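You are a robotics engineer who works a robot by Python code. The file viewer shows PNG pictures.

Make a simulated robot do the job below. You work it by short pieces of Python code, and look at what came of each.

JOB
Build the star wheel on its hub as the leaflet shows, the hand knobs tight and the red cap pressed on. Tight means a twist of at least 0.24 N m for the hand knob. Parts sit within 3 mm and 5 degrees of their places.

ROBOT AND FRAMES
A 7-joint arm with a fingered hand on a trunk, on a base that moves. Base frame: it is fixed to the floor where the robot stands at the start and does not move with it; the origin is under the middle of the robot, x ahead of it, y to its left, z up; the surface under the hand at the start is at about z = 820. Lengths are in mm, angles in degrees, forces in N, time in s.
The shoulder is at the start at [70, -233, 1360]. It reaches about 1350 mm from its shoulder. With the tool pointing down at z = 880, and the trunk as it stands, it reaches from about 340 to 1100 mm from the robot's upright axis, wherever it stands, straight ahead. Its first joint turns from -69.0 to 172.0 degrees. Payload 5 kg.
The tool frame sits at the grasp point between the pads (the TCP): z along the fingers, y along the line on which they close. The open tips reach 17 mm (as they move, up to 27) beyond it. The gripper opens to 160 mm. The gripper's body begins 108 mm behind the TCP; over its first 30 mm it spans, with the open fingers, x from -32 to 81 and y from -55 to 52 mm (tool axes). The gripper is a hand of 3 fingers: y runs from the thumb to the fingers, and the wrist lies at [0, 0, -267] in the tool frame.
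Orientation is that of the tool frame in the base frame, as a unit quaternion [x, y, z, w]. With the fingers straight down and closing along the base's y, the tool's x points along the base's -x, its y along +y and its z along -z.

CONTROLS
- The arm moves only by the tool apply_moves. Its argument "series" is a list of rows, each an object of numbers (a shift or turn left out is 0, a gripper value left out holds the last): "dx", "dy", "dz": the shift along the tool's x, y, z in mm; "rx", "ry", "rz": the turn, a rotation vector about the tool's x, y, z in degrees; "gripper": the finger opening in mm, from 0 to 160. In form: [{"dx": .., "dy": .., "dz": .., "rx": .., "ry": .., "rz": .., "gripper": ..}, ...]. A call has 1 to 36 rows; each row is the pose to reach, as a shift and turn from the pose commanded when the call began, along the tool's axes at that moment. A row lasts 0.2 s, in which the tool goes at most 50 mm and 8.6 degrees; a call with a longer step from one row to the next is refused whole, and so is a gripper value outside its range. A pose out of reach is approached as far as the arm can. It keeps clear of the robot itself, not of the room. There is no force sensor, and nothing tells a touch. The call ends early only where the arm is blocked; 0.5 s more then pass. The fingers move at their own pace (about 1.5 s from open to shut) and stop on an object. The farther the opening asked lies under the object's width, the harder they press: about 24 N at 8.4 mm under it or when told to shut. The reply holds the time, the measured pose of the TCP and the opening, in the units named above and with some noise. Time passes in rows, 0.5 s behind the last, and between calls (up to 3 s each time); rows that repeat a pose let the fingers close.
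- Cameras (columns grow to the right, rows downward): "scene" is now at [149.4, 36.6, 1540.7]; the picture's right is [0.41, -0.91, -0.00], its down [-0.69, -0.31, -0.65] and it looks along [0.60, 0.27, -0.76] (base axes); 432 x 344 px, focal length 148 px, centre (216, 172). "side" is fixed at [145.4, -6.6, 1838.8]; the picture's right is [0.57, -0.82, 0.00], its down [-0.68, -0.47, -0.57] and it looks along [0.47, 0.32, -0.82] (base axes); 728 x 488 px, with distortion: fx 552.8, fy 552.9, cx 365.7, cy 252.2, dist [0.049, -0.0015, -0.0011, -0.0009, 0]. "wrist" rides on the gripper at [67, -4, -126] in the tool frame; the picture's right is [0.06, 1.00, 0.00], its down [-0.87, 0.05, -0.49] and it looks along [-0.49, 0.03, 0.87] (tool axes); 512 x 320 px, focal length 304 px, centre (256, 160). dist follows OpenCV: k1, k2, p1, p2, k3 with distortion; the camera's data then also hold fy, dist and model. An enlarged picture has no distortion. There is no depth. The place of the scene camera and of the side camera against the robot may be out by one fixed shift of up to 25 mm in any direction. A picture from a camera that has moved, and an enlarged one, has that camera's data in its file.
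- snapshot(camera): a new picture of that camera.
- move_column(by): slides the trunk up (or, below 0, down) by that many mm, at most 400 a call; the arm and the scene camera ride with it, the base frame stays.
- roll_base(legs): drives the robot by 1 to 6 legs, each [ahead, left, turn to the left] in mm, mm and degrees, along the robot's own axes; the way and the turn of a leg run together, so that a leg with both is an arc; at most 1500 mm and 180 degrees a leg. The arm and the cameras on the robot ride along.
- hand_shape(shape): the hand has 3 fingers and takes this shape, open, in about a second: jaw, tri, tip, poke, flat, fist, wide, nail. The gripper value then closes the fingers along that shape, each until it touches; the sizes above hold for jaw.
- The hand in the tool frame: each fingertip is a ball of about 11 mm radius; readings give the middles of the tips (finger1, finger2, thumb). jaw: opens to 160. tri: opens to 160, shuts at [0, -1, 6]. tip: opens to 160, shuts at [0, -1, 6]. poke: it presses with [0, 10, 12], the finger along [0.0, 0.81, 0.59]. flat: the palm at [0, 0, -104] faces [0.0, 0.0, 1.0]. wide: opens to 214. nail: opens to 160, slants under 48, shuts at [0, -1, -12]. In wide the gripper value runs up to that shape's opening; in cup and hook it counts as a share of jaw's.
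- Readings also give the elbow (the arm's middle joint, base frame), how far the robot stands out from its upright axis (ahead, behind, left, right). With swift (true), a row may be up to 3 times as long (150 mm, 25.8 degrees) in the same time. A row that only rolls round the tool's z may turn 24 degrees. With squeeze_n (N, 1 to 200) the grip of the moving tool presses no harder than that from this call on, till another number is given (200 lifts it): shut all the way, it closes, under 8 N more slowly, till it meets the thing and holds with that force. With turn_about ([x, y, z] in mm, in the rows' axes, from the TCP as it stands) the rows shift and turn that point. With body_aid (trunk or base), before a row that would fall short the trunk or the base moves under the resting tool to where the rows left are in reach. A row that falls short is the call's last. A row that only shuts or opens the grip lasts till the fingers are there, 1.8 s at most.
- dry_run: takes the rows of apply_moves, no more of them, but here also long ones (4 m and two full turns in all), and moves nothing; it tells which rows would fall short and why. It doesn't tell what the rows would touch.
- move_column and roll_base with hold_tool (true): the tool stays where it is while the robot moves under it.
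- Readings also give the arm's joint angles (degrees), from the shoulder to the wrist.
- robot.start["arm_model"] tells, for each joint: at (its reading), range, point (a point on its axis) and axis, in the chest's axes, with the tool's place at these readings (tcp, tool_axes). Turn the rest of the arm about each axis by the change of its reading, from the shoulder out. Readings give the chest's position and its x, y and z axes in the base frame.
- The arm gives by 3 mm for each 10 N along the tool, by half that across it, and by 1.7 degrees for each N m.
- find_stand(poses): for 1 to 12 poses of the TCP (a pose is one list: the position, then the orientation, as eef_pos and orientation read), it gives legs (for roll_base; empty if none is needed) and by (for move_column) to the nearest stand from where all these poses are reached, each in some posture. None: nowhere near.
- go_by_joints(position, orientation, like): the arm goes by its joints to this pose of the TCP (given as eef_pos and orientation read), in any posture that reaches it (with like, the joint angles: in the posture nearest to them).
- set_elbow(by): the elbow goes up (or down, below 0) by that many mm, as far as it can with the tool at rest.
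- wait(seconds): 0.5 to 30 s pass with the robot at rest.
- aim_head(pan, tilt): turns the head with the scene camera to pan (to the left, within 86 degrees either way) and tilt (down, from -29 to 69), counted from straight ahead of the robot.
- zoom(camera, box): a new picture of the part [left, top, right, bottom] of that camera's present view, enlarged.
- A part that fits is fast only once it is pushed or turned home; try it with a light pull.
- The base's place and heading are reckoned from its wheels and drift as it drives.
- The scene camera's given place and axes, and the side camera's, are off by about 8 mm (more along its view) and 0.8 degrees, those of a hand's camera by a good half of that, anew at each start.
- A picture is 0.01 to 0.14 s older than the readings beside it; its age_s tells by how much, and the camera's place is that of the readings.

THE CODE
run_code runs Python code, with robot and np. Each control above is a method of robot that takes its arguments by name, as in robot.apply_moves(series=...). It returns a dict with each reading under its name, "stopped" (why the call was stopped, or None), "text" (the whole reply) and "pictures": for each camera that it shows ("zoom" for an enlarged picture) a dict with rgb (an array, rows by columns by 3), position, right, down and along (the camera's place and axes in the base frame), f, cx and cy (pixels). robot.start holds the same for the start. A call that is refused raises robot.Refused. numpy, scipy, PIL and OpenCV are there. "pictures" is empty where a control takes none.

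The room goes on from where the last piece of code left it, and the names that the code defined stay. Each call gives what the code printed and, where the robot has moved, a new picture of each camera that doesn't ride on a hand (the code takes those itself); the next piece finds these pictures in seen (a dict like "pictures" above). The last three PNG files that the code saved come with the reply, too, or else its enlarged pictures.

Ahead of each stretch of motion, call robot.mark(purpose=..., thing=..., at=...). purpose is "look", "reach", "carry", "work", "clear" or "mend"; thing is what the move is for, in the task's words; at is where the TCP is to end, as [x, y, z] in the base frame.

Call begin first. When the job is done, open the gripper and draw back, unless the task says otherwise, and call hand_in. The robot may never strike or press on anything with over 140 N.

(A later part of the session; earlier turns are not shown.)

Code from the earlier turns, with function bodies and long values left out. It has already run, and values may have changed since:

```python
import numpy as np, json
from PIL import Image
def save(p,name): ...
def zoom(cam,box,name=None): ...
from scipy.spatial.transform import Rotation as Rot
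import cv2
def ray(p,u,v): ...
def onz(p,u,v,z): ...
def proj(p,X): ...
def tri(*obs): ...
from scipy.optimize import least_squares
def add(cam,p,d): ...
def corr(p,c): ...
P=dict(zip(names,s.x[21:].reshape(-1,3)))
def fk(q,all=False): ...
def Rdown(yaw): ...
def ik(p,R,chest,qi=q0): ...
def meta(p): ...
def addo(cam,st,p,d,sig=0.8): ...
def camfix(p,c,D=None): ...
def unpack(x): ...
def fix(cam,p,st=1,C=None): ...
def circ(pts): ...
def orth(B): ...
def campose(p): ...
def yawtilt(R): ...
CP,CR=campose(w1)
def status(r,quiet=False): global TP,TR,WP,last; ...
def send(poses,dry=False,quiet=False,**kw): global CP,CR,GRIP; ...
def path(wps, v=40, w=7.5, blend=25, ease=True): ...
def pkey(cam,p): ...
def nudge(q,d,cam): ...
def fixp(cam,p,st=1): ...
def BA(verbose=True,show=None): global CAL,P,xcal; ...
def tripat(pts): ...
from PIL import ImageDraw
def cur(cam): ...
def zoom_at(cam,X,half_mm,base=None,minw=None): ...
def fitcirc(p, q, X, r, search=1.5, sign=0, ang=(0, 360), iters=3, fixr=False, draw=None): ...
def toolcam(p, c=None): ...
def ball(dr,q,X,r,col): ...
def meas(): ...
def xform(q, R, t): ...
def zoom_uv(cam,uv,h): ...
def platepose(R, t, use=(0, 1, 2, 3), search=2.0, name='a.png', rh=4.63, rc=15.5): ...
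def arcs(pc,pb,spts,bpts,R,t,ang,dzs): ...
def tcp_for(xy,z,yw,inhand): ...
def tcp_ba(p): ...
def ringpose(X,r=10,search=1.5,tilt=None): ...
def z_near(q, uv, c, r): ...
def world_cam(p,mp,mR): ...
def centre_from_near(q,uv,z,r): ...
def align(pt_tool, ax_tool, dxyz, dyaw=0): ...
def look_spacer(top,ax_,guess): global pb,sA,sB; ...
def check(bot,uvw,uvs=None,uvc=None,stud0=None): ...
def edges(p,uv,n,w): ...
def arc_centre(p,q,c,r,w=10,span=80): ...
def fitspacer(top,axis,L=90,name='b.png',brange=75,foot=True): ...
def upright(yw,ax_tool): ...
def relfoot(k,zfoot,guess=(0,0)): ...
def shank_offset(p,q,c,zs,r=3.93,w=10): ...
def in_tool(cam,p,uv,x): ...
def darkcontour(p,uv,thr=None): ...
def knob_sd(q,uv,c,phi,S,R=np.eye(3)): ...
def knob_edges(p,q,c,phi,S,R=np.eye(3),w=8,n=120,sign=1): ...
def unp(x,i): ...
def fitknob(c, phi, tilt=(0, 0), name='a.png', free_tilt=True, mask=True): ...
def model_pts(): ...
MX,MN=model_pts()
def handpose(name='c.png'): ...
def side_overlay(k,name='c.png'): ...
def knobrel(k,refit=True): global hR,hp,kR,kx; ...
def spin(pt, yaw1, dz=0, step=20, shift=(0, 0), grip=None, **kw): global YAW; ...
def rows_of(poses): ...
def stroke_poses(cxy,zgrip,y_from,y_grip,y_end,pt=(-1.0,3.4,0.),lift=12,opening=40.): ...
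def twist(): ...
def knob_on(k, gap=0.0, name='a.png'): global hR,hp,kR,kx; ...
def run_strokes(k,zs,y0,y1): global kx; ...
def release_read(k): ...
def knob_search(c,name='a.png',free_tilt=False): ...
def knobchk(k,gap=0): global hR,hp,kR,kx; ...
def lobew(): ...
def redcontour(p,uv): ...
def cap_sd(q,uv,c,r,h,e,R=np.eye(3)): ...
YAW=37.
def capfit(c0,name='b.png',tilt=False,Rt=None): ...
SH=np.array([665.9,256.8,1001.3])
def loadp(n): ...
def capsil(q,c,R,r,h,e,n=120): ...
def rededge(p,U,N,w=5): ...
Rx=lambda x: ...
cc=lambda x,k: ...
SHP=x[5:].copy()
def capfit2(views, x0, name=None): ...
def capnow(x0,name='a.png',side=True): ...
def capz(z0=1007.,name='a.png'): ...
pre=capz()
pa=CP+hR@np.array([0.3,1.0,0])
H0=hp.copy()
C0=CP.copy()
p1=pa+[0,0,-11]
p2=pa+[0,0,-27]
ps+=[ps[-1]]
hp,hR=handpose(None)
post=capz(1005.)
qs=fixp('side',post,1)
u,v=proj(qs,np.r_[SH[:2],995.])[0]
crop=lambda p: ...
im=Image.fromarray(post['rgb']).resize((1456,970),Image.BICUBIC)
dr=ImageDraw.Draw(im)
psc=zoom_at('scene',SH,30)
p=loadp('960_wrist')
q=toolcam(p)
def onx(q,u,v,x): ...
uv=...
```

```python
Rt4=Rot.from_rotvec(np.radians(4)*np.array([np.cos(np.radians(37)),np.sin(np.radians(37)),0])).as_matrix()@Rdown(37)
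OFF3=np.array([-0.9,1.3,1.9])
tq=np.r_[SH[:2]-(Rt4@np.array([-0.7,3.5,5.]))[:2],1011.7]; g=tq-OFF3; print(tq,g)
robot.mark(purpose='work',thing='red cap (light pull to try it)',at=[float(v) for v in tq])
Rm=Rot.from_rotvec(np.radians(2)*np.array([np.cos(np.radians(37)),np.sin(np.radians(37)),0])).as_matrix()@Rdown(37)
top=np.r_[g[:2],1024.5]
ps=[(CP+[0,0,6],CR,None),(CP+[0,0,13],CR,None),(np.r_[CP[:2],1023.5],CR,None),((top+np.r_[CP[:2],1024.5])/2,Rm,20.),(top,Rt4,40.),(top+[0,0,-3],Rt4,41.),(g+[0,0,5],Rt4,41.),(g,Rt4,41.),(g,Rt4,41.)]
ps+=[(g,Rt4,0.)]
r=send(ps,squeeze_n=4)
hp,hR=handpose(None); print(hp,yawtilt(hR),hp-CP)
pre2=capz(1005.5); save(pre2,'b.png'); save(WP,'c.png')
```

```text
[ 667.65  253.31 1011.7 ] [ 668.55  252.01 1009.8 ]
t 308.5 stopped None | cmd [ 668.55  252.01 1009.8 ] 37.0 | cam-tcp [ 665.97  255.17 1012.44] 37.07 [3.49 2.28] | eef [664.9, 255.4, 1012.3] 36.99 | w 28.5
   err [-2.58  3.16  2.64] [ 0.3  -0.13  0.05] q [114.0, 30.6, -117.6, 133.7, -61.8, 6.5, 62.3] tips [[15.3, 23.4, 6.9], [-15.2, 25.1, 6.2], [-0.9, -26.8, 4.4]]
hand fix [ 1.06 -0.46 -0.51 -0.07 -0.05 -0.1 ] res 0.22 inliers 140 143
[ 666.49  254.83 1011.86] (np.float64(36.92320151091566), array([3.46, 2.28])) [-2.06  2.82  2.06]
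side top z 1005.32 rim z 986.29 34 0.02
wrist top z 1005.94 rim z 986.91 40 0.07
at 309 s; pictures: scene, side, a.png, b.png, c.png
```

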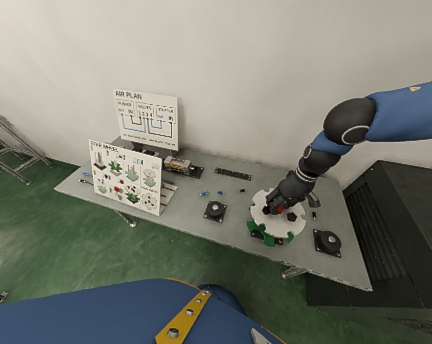

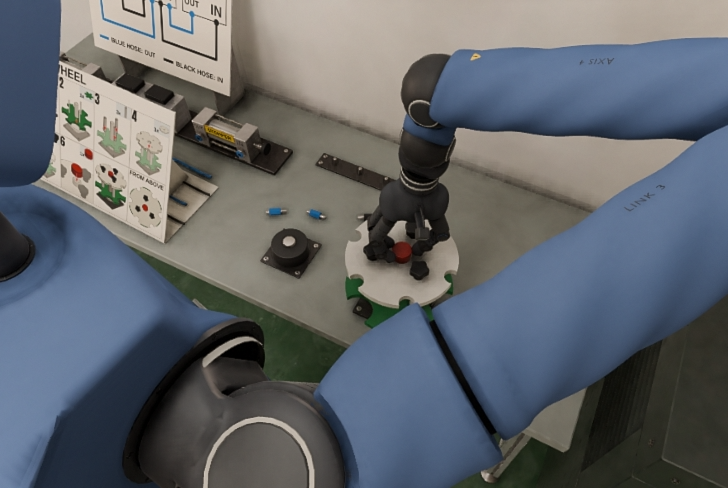

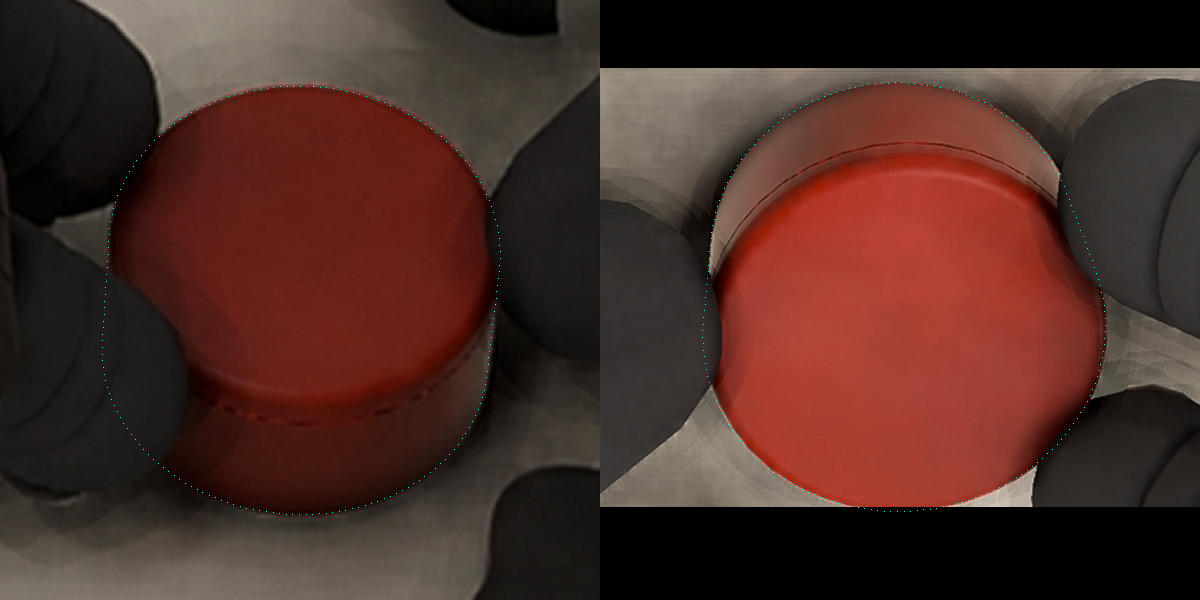

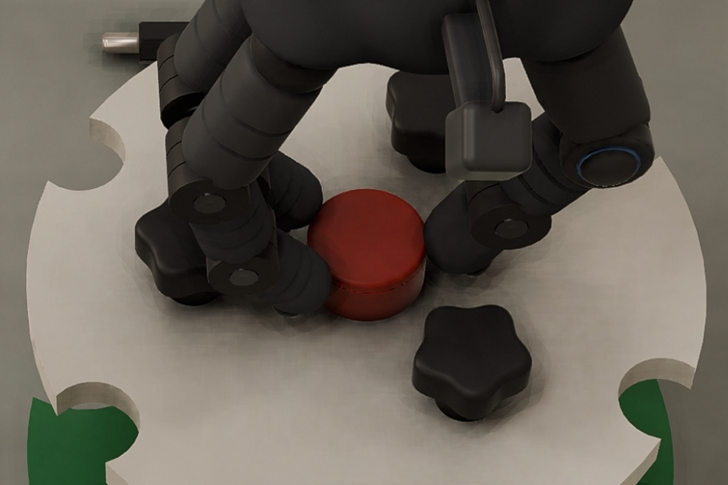

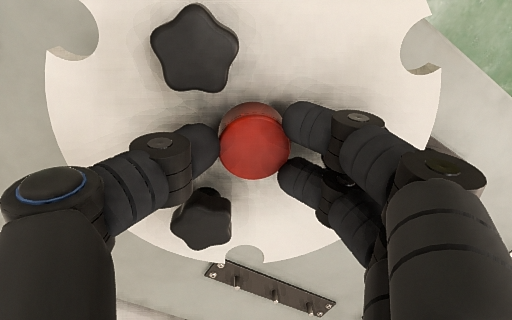

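```python
h0=hp.copy()
r=send([(CP+[0,0,2],CR,None),(CP+[0,0,4],CR,None)])
hp,hR=handpose(None); print(hp,hp-CP,'hand rose',hp-h0)
post2=capz(1006.5); save(post2,'b.png')
```

```text
t 309.3 stopped None | cmd [ 668.55  252.01 1013.8 ] 37.0 | cam-tcp [ 665.53  254.41 1014.48] 36.97 [3.36 2.33] | eef [665.2, 254.0, 1015.2] 37.09 | w 28.0
   err [-3.02  2.39  0.68] [ 0.17 -0.07 -0.04] q [114.5, 30.4, -118.1, 133.7, -61.3, 6.7, 62.3] tips [[14.8, 22.6, 5.2], [-15.3, 24.7, 7.2], [-0.3, -25.8, 5.0]]
hand fix [ 1.15 -0.08 -0.97  0.01 -0.03 -0.08] res 0.19 inliers 138 143
[ 666.52  254.13 1013.87] [-2.03  2.11  0.07] hand rose [ 0.03 -0.7   2.01]
side top z 1005.34 rim z 986.32 34 0.02
wrist top z 1005.92 rim z 986.89 39 0.08
at 309 s; pictures: scene, side, a.png, b.png
```

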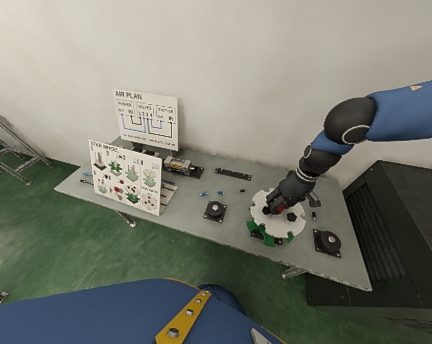

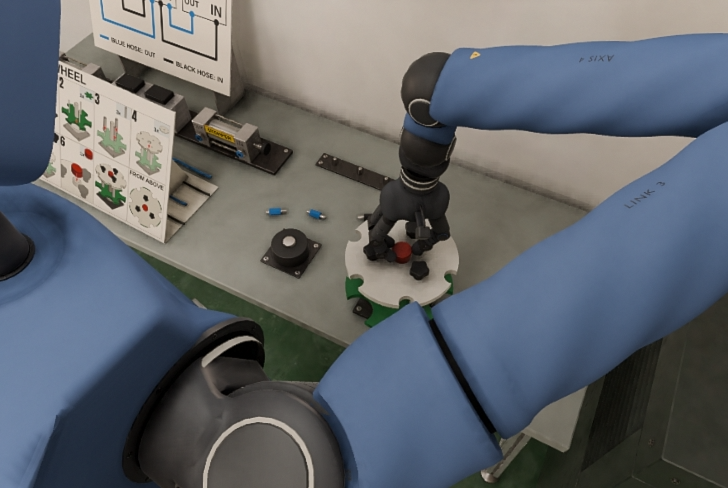

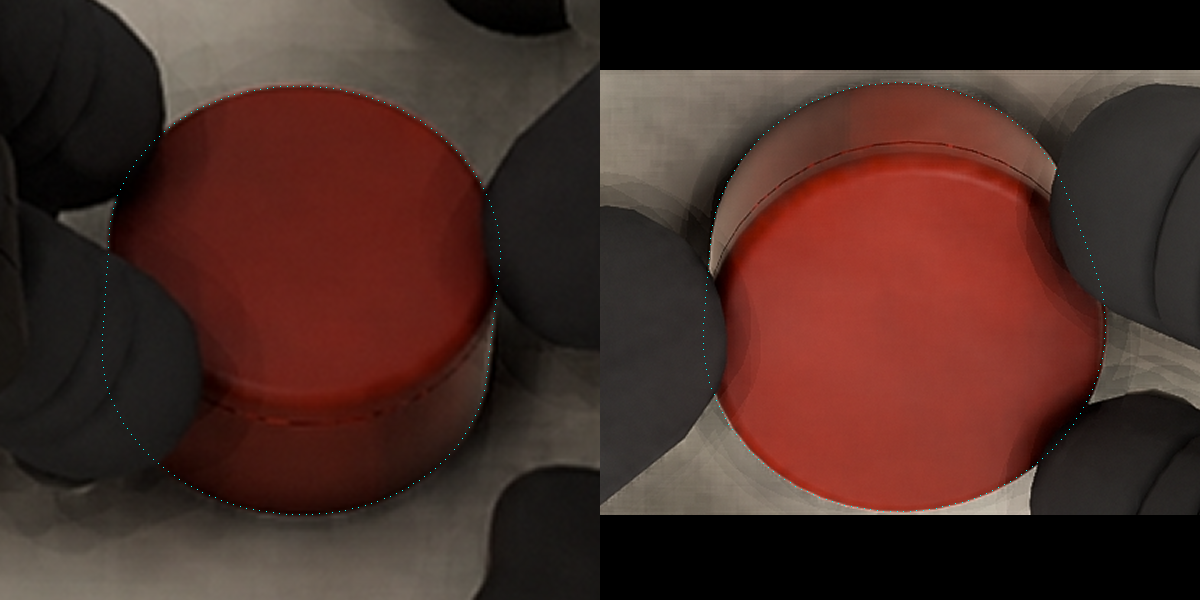

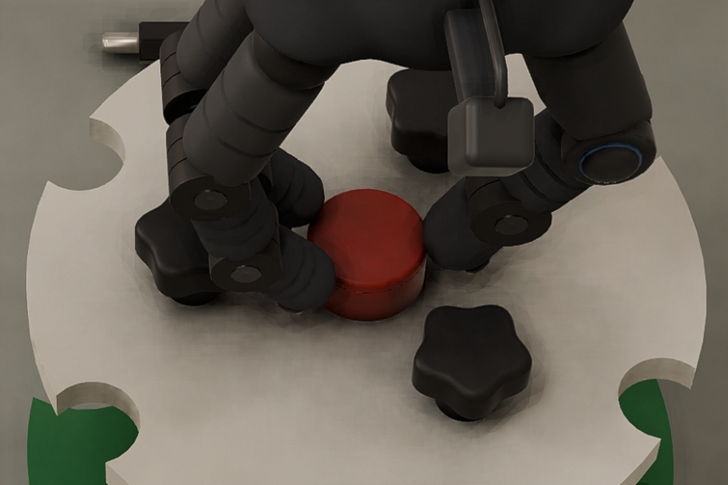

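```python
end=np.array([675.,248,1175])
robot.mark(purpose='clear',thing='red cap',at=[float(v) for v in end])
ps=[(CP.copy(),CR.copy(),40.)]; GRIP=40.
ps+=path([(CP+[0,0,20],CR,44,14),(end,YAW,100,40)])
r=send(ps,squeeze_n=200)
save(WP,'c.png')
p=zoom_at('side',np.r_[SH[:2],930],130); save(p,'a.png')
p=zoom_at('scene',np.r_[SH[:2],930],130); Image.fromarray(p['rgb']).resize((864,688),Image.BICUBIC).save('b.png')
```

```text
t 312.0 stopped None | cmd [ 675.  248. 1175.] 37.0 | cam-tcp [ 671.84  250.82 1174.99] 37.08 [0.13 0.01] | eef [673.0, 251.1, 1175.2] 37.09 | w 97.6
   err [-3.16  2.82 -0.01] [0.13 0.01 0.08] q [129.0, 31.2, -110.7, 133.4, -67.6, 24.1, 63.6] tips [[15.1, 60.2, 7.3], [-14.7, 60.2, 5.8], [-0.1, -62.0, 5.6]]
at 312 s; pictures: scene, side, c.png, a.png, b.png
```

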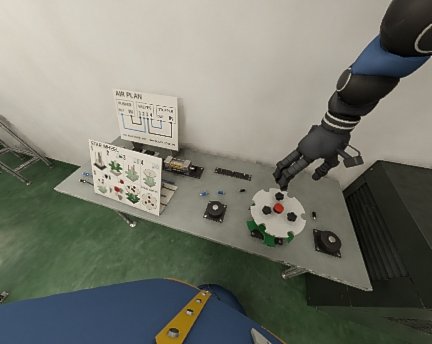

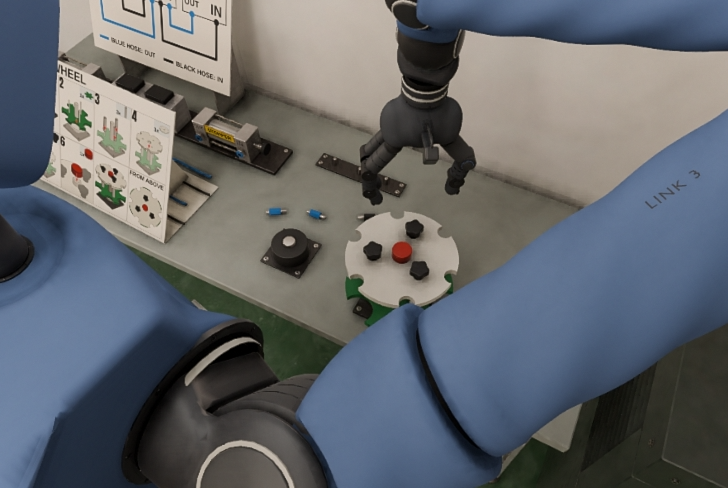

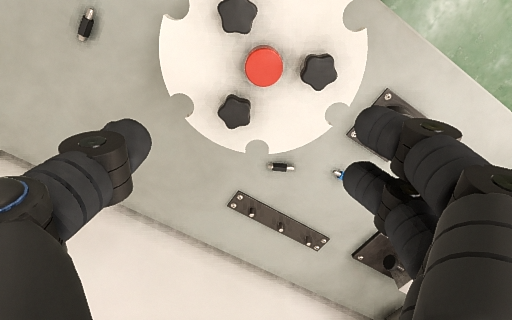

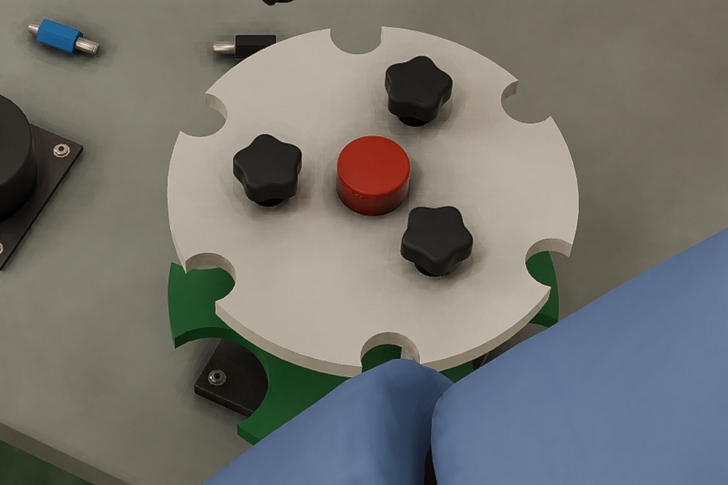

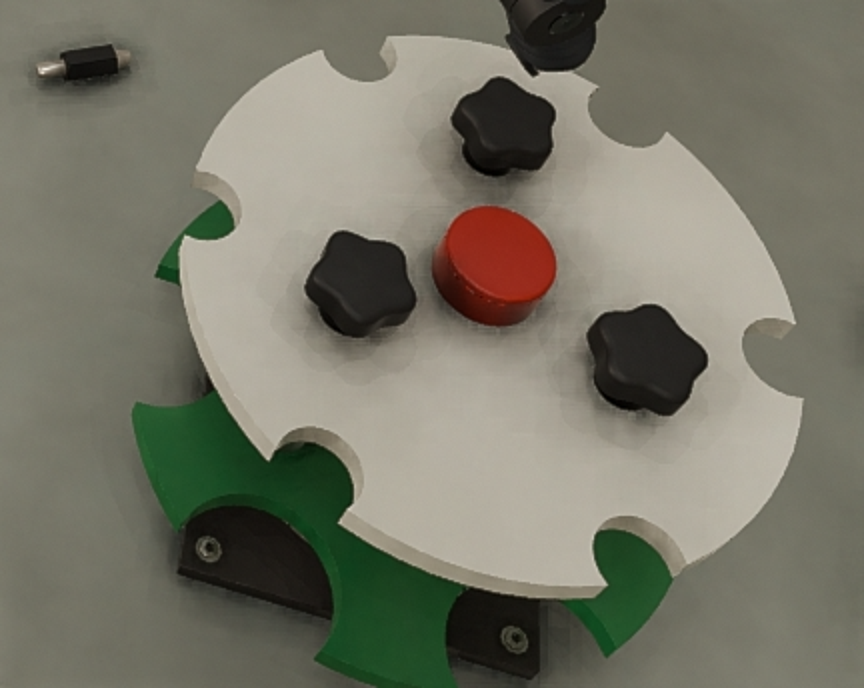

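```python
now=zoom_at('side',SH,30); qn=fixp('side',now,1); old=loadp('967_zoom'); qo=fixp('side',old,1); old0=loadp('956_zoom')
def topview(p,q,c,z,half=26,n=300):
    g=np.linspace(-half,half,n); X=np.stack(np.meshgrid(c[0]-g,c[1]-g,indexing='ij'),-1).reshape(-1,2); uv=proj(q,np.c_[X,np.full(len(X),z)]).reshape(n,n,2).astype('float32')-0.5
    return (255*(cv2.remap(p['rgb'],uv[...,0],uv[...,1],cv2.INTER_CUBIC)/255.)**0.6).astype('uint8')
pw=loadp('942_wrist')
rows=[np.hstack([topview(p,q,P[k+'t'],1011) for k in 'ABC']) for p,q in ((old,qo),(now,qn))]
Image.fromarray(np.vstack(rows)).save('a.png')
x=np.r_[SH[:2],0,0]
for it in range(3):
    e=rededge(now,*capsil(qn,np.r_[x[:2],1005.3],Rx(x[2:]),*SHP),5); s=least_squares(lambda x:cap_sd(qn,e,np.r_[x[:2],1005.3],*SHP,Rx(x[2:])),x,loss='cauchy',f_scale=0.1); x=s.x
print('cap xy, lean',x,np.median(np.abs(s.fun)))
Image.fromarray(np.hstack([np.array(Image.open('pics/000_side.png').convert('RGB')),cur('side')['rgb']])).save('b.png')
```

```text
cap xy, lean [665.85 256.89  -0.1   -0.47] 0.021532099650897862
at 312 s; pictures: a.png, b.png
```

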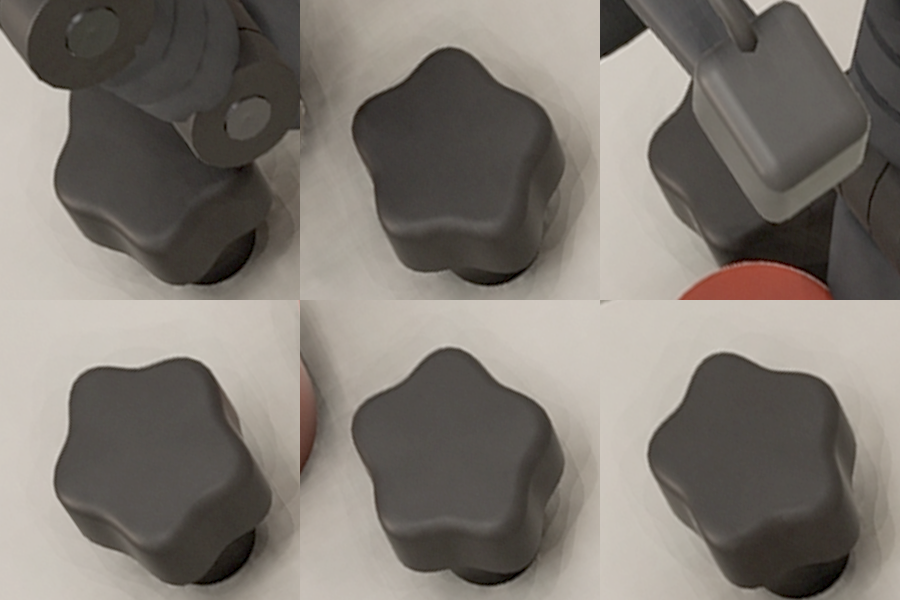

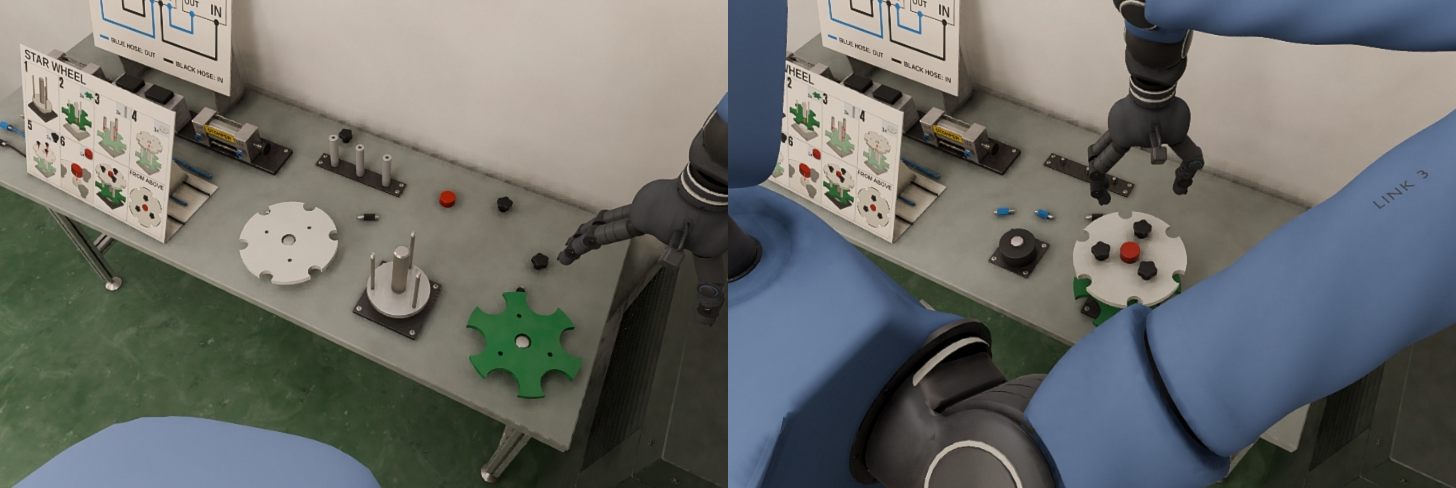

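Request:
hand_in()

```text
Handed in.
```

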